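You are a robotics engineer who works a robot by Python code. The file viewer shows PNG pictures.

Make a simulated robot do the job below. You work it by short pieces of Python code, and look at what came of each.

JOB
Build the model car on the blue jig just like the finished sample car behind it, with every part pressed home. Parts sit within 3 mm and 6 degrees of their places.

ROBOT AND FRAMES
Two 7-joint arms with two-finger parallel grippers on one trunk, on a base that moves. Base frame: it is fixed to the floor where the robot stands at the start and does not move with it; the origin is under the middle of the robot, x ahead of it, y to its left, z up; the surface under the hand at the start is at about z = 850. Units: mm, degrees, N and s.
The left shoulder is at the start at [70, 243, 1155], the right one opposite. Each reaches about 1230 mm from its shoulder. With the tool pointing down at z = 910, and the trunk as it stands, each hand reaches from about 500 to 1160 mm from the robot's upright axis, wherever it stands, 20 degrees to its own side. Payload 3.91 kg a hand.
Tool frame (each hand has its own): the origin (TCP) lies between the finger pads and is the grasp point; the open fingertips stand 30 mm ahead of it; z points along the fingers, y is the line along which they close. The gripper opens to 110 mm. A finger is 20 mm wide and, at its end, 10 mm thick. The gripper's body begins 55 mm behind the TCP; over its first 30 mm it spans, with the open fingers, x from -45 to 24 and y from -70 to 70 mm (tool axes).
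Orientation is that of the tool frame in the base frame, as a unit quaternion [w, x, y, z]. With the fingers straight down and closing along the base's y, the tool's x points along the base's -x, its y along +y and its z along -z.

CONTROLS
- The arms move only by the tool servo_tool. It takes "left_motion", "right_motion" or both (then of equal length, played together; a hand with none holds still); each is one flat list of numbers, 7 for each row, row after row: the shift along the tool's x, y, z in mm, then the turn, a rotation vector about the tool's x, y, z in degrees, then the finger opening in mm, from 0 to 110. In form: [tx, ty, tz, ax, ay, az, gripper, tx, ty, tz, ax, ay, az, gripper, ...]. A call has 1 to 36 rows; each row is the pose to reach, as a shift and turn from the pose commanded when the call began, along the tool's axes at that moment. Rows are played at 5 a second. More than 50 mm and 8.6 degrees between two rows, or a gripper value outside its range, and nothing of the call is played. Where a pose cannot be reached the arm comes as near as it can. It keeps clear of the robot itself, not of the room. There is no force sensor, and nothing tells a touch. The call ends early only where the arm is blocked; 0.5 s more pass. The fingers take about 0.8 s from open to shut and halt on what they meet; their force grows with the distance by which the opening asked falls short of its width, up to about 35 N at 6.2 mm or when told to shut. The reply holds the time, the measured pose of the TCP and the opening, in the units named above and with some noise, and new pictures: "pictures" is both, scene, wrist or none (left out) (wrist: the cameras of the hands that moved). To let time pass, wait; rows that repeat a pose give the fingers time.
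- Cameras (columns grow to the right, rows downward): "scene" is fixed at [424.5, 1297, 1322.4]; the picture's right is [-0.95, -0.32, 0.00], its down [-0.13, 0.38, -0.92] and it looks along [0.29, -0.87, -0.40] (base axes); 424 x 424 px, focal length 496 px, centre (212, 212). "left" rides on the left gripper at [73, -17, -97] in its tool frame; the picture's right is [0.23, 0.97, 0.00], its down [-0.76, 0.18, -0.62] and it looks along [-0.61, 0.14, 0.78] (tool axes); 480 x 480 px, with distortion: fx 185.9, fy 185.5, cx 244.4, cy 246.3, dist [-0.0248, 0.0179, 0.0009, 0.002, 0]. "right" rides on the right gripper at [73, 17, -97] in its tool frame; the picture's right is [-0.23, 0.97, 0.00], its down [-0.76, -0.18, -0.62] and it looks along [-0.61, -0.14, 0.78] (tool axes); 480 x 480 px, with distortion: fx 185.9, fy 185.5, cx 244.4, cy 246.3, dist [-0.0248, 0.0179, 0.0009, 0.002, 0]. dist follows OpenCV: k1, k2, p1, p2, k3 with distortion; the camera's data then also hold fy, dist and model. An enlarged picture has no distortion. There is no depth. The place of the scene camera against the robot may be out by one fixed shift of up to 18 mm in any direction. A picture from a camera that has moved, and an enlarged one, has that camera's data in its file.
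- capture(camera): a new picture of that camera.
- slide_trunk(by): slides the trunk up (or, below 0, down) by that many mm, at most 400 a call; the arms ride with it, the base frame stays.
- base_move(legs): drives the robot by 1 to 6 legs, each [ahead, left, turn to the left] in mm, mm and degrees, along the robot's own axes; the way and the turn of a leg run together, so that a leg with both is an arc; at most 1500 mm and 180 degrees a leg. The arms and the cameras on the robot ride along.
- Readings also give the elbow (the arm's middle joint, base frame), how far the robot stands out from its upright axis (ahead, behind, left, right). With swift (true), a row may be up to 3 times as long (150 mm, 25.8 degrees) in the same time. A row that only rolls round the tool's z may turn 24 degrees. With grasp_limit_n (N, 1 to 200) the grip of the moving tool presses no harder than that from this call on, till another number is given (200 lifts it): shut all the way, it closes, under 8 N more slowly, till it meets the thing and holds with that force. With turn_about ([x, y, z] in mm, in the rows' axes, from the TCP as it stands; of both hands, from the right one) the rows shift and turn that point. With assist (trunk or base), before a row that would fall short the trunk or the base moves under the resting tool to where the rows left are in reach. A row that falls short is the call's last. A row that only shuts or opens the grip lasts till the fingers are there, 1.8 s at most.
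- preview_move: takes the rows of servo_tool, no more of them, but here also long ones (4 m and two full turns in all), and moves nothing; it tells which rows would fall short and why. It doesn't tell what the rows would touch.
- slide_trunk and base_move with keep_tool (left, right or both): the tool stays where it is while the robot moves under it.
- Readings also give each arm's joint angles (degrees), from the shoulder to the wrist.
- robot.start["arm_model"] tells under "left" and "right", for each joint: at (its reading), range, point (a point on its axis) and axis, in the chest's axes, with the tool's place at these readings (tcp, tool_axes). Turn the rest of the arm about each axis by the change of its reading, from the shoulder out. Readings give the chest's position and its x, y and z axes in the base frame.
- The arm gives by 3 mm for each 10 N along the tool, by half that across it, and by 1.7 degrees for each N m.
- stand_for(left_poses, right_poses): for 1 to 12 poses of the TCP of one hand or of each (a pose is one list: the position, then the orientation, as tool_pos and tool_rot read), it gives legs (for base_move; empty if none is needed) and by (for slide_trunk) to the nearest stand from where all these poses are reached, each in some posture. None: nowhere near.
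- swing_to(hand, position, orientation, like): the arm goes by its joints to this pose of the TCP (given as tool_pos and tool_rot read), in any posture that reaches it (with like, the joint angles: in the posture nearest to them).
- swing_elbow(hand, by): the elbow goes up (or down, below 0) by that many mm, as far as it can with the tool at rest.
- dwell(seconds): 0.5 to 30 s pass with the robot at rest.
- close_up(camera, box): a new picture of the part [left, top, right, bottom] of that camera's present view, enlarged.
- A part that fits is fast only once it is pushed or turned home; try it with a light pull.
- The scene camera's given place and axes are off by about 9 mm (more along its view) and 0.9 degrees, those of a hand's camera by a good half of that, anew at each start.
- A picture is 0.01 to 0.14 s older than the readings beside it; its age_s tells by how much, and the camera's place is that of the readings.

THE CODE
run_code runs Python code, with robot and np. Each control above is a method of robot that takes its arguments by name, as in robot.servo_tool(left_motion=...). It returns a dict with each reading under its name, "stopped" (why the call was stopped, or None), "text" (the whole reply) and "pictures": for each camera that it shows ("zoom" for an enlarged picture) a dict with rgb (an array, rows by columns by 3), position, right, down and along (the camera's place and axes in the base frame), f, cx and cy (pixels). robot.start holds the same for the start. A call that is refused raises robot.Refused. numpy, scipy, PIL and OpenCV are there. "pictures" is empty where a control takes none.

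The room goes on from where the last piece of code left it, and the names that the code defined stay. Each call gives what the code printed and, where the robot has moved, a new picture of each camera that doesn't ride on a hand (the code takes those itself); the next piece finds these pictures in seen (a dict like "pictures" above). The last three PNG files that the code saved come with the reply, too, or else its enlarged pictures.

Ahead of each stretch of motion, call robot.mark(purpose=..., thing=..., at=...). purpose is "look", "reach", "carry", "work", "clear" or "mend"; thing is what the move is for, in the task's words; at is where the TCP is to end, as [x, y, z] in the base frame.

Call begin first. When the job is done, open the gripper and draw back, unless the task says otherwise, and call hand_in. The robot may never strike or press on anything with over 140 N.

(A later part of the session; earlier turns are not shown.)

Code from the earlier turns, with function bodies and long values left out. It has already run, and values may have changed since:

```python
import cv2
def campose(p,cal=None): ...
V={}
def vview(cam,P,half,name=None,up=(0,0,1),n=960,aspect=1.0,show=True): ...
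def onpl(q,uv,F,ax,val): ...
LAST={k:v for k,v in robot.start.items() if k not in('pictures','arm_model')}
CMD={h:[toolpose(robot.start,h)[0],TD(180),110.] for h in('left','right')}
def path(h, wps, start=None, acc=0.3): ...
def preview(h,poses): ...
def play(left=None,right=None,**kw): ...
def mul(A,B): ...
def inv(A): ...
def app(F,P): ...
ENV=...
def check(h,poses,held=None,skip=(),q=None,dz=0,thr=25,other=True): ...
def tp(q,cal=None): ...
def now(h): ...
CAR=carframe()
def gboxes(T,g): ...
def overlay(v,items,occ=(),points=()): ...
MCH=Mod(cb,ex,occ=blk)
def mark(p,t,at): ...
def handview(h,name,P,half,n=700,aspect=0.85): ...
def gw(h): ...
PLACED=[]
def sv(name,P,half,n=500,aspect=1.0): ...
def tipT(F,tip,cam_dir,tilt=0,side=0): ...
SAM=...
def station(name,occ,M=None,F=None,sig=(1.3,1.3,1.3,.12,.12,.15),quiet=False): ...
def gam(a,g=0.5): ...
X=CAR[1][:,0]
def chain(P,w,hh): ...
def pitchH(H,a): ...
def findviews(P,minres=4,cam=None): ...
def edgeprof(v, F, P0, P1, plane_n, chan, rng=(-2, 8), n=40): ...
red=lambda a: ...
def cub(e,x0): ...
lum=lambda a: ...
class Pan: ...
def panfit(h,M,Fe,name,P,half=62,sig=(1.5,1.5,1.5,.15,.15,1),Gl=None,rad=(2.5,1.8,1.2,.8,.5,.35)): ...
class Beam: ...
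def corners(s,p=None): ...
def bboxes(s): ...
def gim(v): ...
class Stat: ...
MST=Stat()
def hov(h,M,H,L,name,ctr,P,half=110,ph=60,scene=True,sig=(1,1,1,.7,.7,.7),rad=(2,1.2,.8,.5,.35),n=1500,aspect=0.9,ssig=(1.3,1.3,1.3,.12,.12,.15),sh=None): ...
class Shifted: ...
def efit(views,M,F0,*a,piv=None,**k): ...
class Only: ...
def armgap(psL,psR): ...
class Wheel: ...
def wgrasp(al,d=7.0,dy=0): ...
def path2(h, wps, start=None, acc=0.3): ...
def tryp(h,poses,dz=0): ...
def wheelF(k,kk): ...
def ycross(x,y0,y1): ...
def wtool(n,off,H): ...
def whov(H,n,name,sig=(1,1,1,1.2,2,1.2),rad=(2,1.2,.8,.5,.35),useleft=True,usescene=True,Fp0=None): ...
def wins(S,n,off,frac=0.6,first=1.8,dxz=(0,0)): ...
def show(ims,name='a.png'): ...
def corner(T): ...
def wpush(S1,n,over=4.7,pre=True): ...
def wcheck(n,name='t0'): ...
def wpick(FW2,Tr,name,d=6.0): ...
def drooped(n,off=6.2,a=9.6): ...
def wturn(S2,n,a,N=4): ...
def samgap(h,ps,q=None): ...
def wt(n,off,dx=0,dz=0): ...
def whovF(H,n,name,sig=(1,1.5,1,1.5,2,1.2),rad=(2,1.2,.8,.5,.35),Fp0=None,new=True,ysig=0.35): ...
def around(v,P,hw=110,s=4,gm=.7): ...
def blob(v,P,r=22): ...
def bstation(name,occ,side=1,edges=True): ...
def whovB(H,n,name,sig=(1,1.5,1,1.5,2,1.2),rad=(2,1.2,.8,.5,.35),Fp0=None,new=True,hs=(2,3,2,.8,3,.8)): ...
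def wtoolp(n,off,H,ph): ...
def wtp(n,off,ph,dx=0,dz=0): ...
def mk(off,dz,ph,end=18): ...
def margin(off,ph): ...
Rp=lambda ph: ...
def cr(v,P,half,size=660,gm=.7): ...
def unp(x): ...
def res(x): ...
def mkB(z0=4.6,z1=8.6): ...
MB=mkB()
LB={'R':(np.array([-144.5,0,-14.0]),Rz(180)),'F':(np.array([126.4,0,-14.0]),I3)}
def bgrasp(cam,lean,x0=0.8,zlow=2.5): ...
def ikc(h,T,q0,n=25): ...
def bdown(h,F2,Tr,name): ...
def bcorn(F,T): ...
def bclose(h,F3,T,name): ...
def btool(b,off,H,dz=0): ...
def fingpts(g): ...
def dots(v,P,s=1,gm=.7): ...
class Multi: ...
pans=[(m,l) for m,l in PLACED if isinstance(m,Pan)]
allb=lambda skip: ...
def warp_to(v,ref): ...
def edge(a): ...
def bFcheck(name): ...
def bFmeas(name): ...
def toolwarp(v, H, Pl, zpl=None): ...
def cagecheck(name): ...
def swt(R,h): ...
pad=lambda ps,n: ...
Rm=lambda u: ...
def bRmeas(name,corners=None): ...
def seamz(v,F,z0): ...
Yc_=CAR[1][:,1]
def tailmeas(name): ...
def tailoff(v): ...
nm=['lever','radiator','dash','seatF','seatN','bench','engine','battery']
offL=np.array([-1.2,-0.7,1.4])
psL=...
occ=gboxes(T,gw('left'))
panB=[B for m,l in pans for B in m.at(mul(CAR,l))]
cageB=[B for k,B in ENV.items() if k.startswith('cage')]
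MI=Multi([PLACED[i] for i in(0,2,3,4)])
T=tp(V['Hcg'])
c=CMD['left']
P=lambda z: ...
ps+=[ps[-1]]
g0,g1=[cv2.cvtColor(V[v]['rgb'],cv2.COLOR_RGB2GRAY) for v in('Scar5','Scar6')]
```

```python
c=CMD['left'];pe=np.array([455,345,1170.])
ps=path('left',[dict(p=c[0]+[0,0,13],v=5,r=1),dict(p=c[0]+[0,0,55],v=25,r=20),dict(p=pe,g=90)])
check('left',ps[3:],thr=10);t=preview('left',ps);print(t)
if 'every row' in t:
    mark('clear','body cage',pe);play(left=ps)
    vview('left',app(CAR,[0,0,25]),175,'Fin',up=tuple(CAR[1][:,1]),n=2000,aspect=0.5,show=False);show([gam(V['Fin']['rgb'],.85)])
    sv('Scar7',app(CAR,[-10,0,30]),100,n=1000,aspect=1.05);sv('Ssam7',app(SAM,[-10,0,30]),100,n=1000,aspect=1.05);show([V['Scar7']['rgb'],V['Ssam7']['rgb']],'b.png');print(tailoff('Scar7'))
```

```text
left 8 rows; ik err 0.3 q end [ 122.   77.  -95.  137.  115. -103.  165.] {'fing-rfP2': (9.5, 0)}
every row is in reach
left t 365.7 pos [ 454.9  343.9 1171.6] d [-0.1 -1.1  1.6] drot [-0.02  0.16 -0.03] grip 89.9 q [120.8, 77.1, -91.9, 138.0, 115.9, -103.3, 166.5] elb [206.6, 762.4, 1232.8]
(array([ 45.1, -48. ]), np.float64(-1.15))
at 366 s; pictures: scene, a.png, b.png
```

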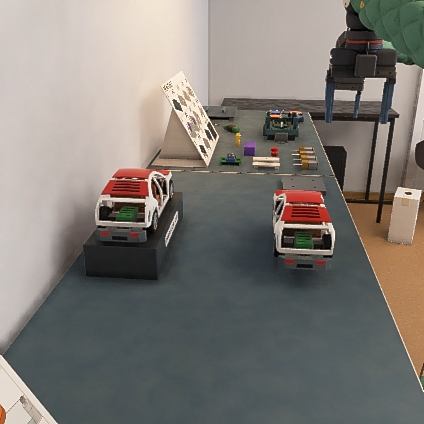

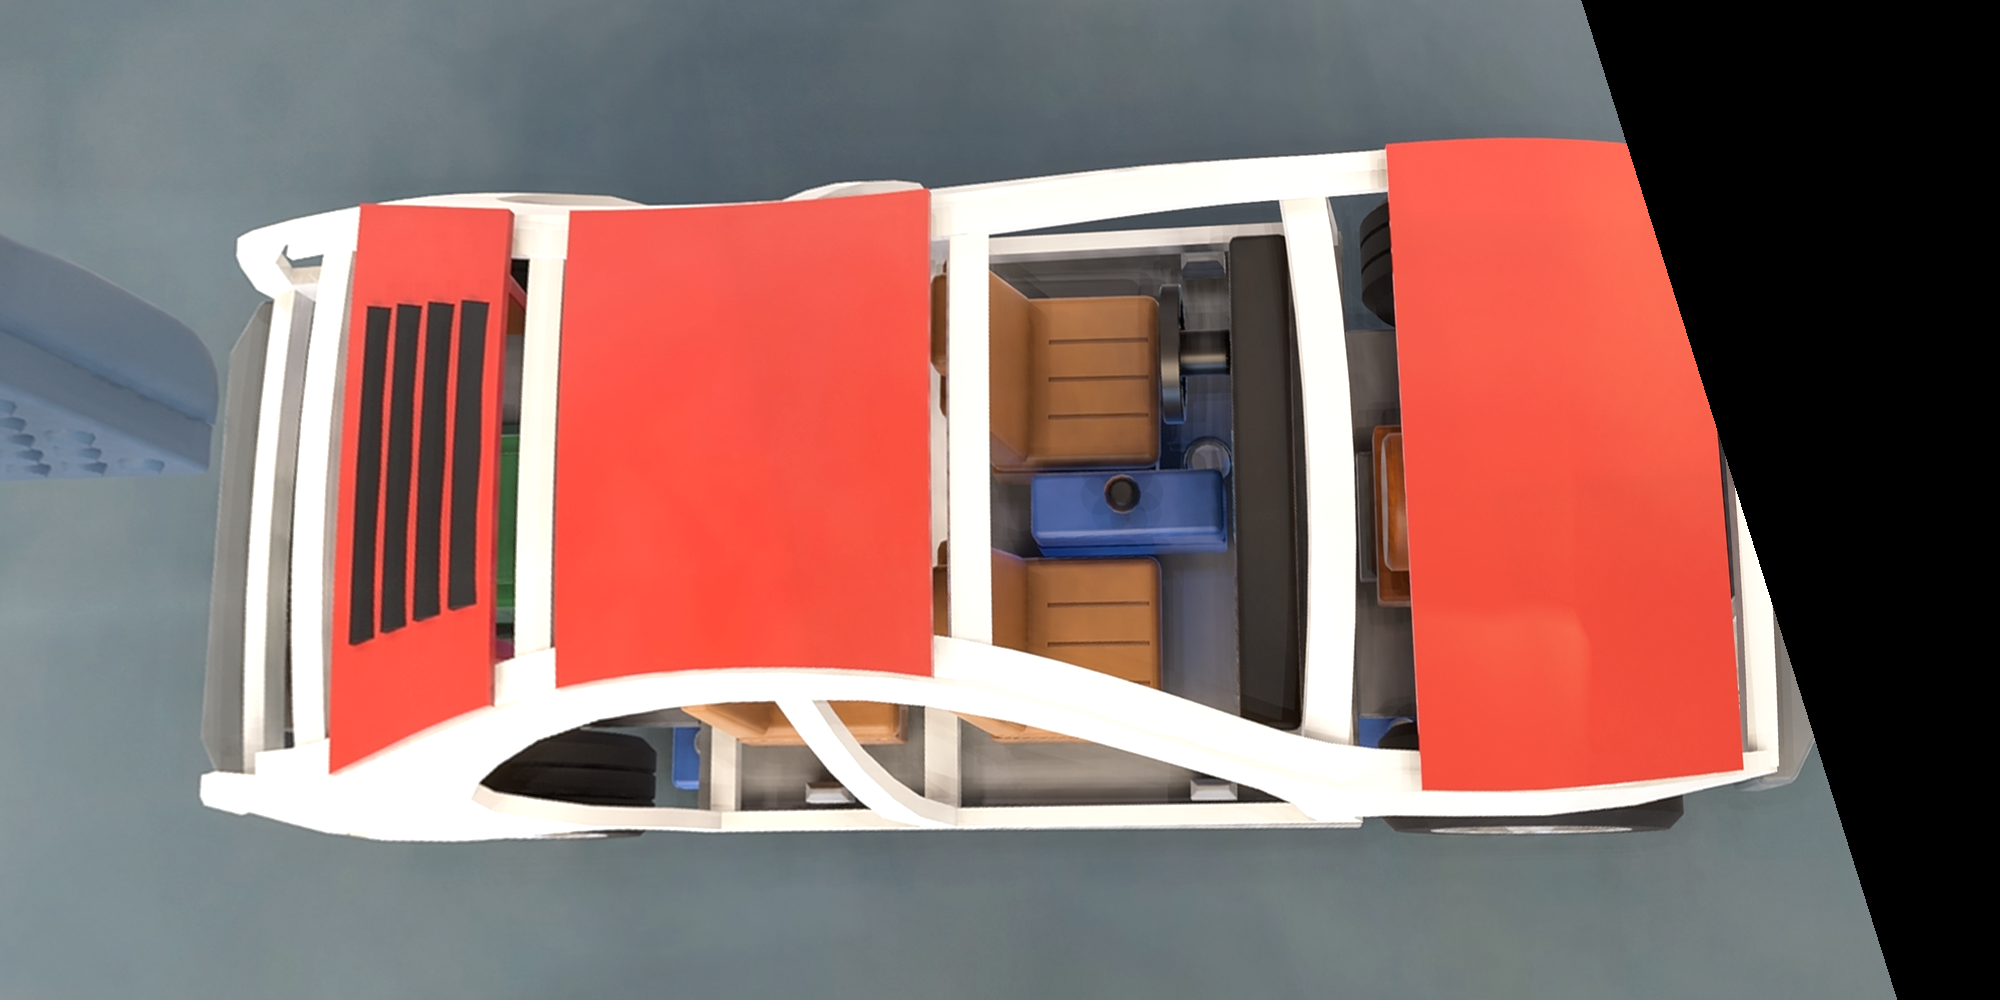

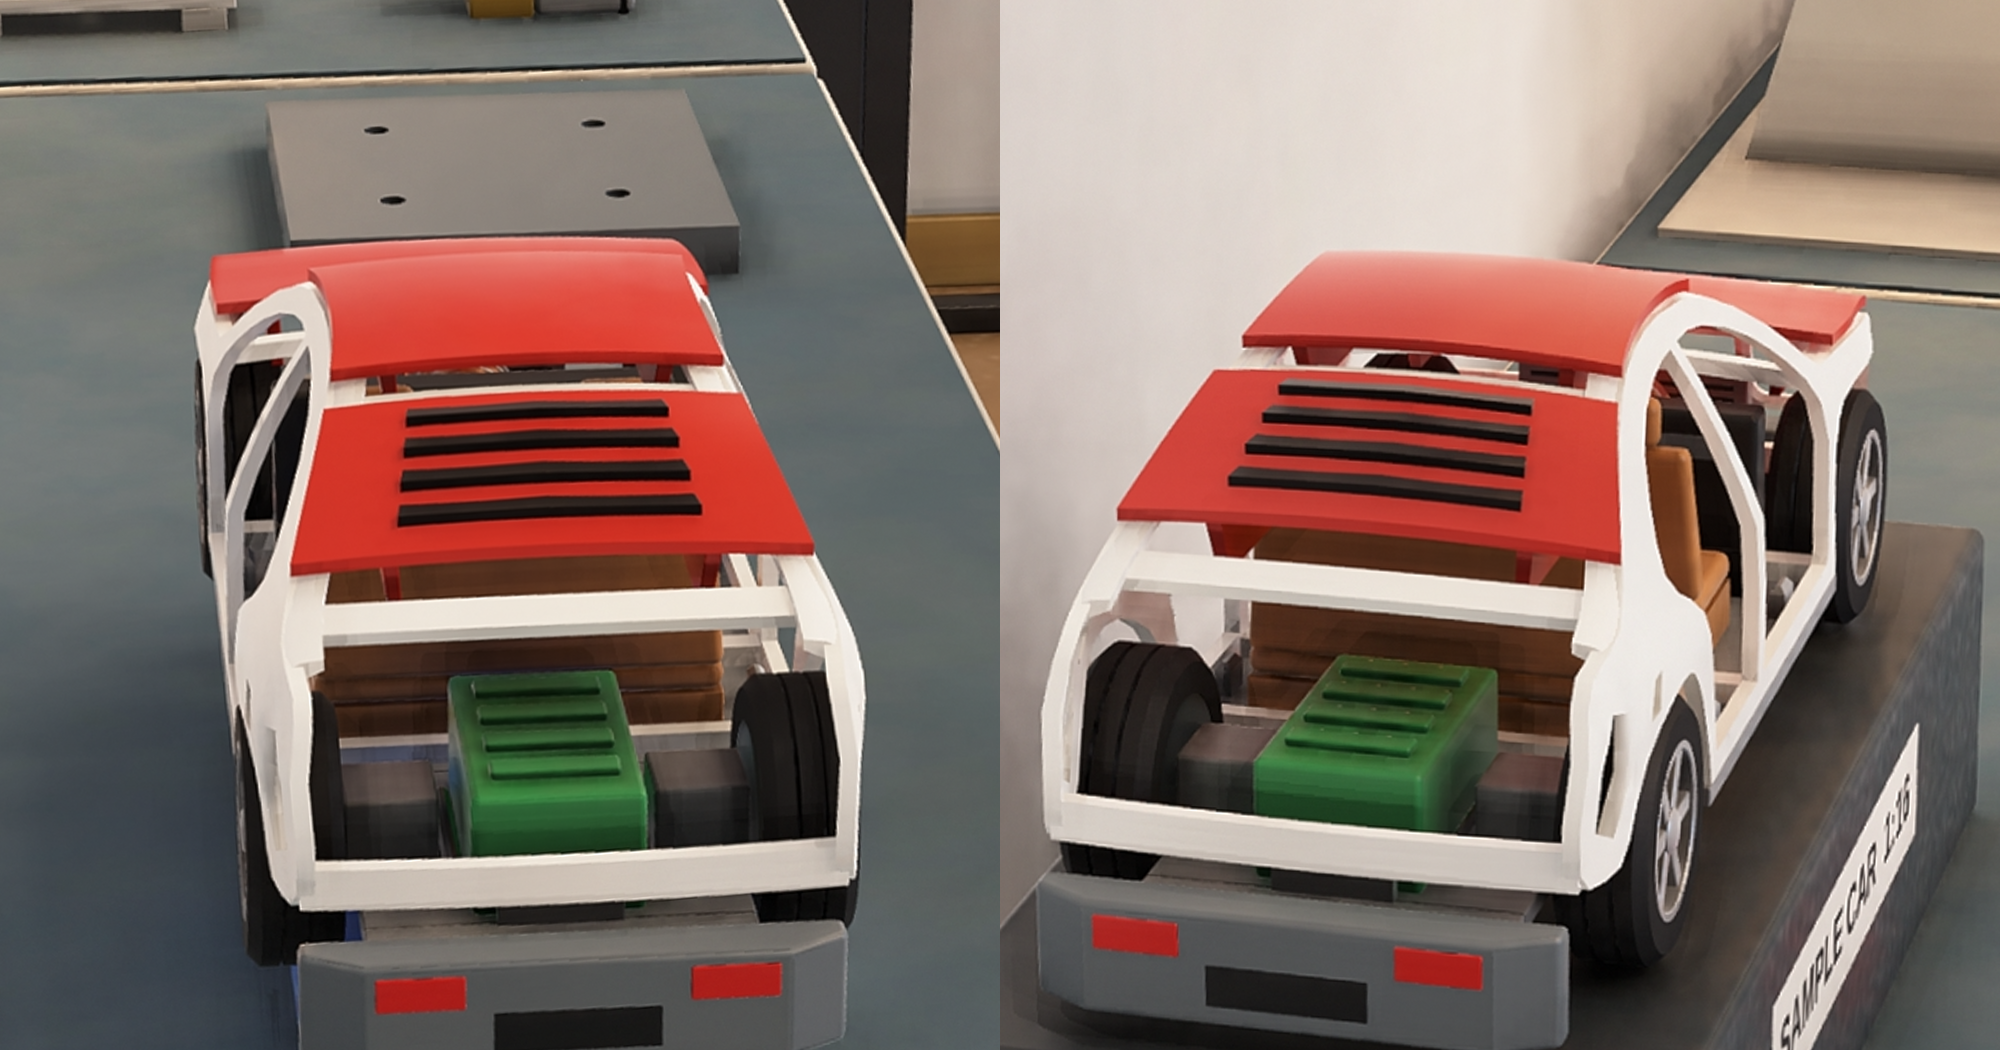

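```python
for n_,(m,l) in zip(('hatch','roof','hood'),pans):
    print(n_,end=' ');efit(['Scar7'],m,mul(CAR,l),allb(m),sig=(.01,2,2,1,.01,1),axes=CAR[1],rad=(2.5,2,1.2,.8,.5,.35),piv=m.P.mean(0))
sv('t0',app(CAR,[-150,0,-3]),66,n=1300,aspect=0.55)
F=efit(['t0'],MB,mul(CAR,(np.array([-144.5,-.3,-14.3]),LB['R'][1])),[],sig=(.01,2,2,.6,1,.1),axes=CAR[1],rad=(2,1.2,.8,.5,.35))
print(LAST['left_gripper'] if 'left_gripper' in LAST else gw('left'),gw('right'))
sv('t1',np.array([720,300,870.]),520,n=1400,aspect=0.55)
show([gam(V['Lsam']['rgb'],.85)]);show([V['t1']['rgb']],'b.png')
```

```text
hatch efit d [-0.   -0.73  0.08 -0.33 -0.   -0.06] sd [0.01 0.12 0.06 0.27 0.01 0.56] n [260] med [0.08]
roof efit d [-0.    0.03  0.19 -0.13 -0.    0.52] sd [0.01 0.3  0.07 0.31 0.01 0.78] n [220] med [0.18]
hood efit d [ 0.    0.74  0.6  -0.3  -0.    0.16] sd [0.01 0.37 0.05 0.3  0.01 0.91] n [101] med [0.08]
efit d [ 0.    0.23 -0.09 -0.1   0.32  0.  ] sd [0.01 0.12 0.16 0.14 0.62 0.1 ] n [465] med [0.05]
89.9 70.9
at 366 s; pictures: a.png, b.png
```

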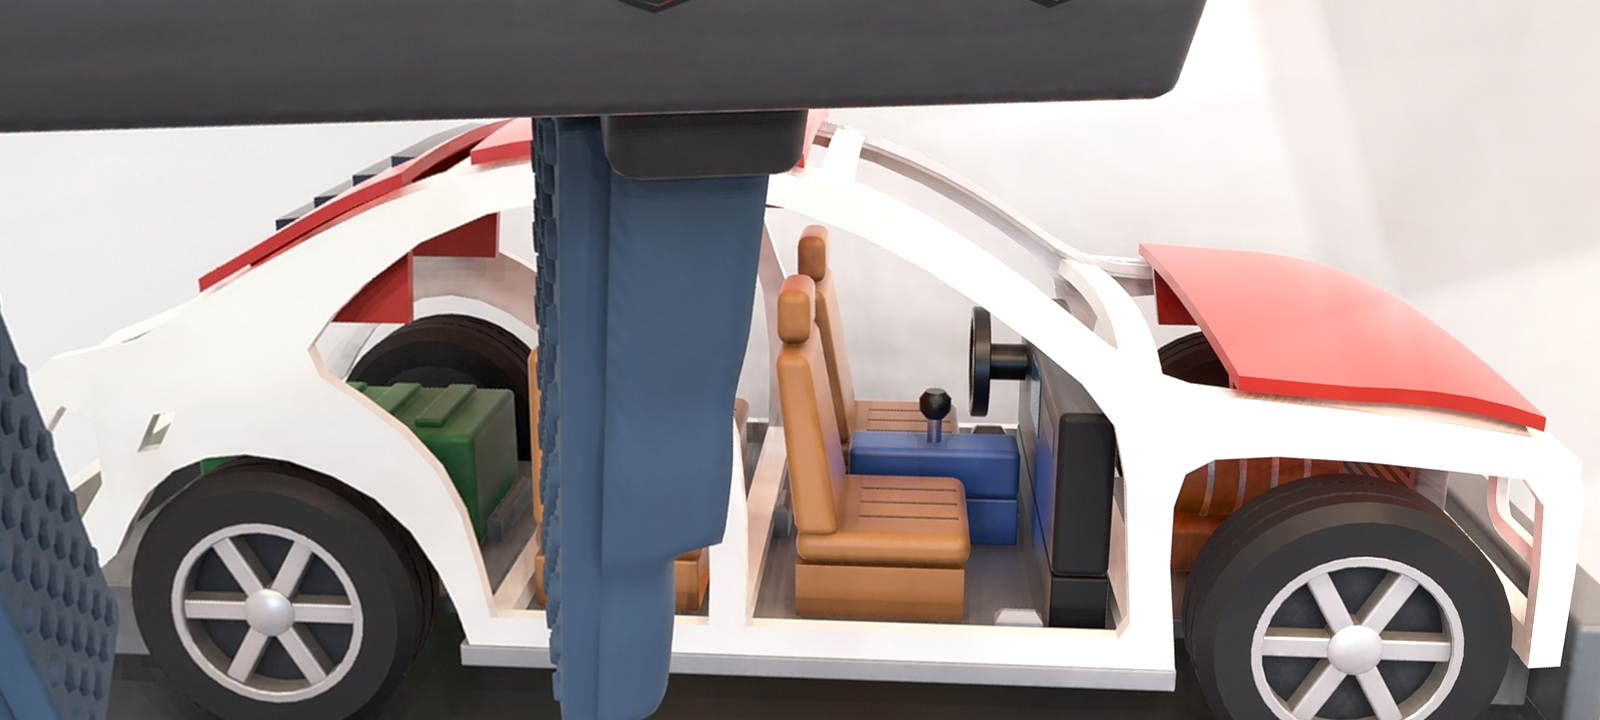

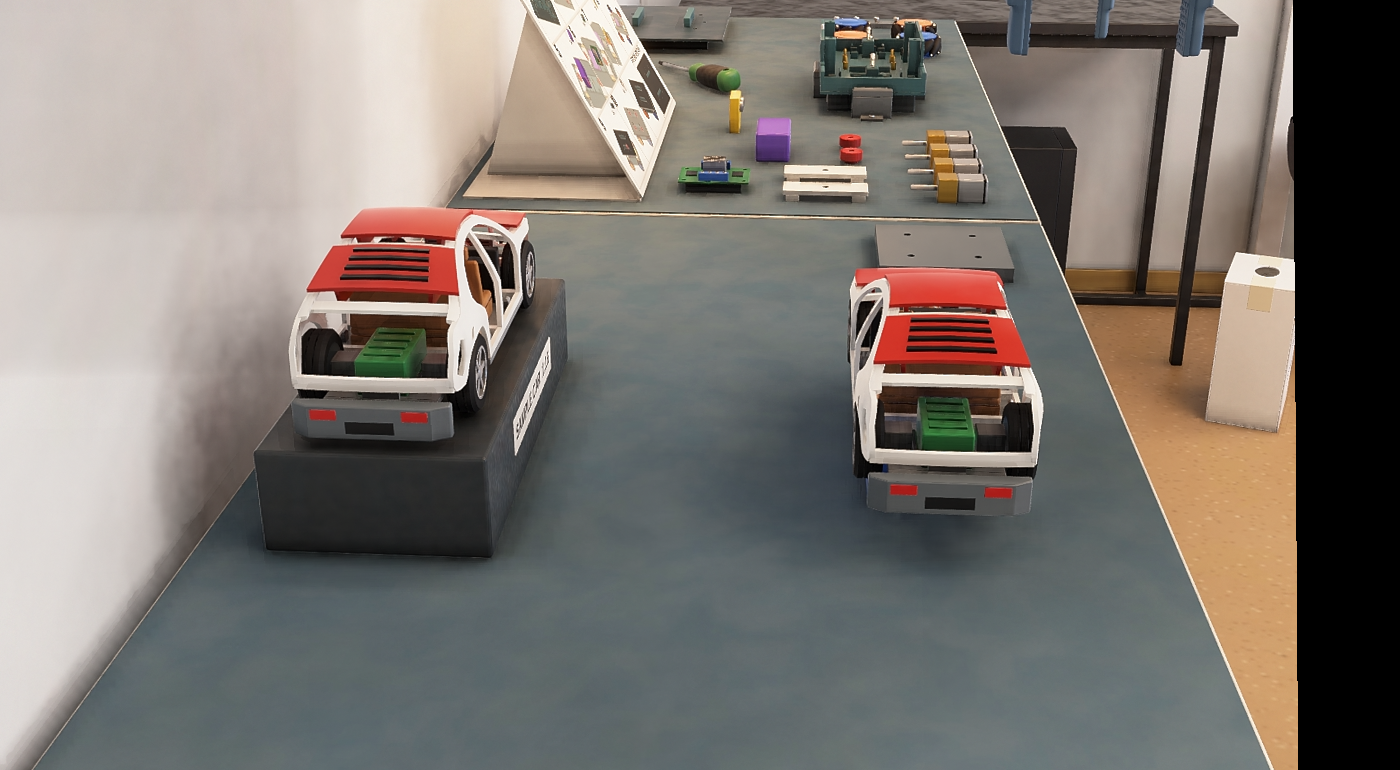

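Request:
hand_in()

```text
Handed in.
```

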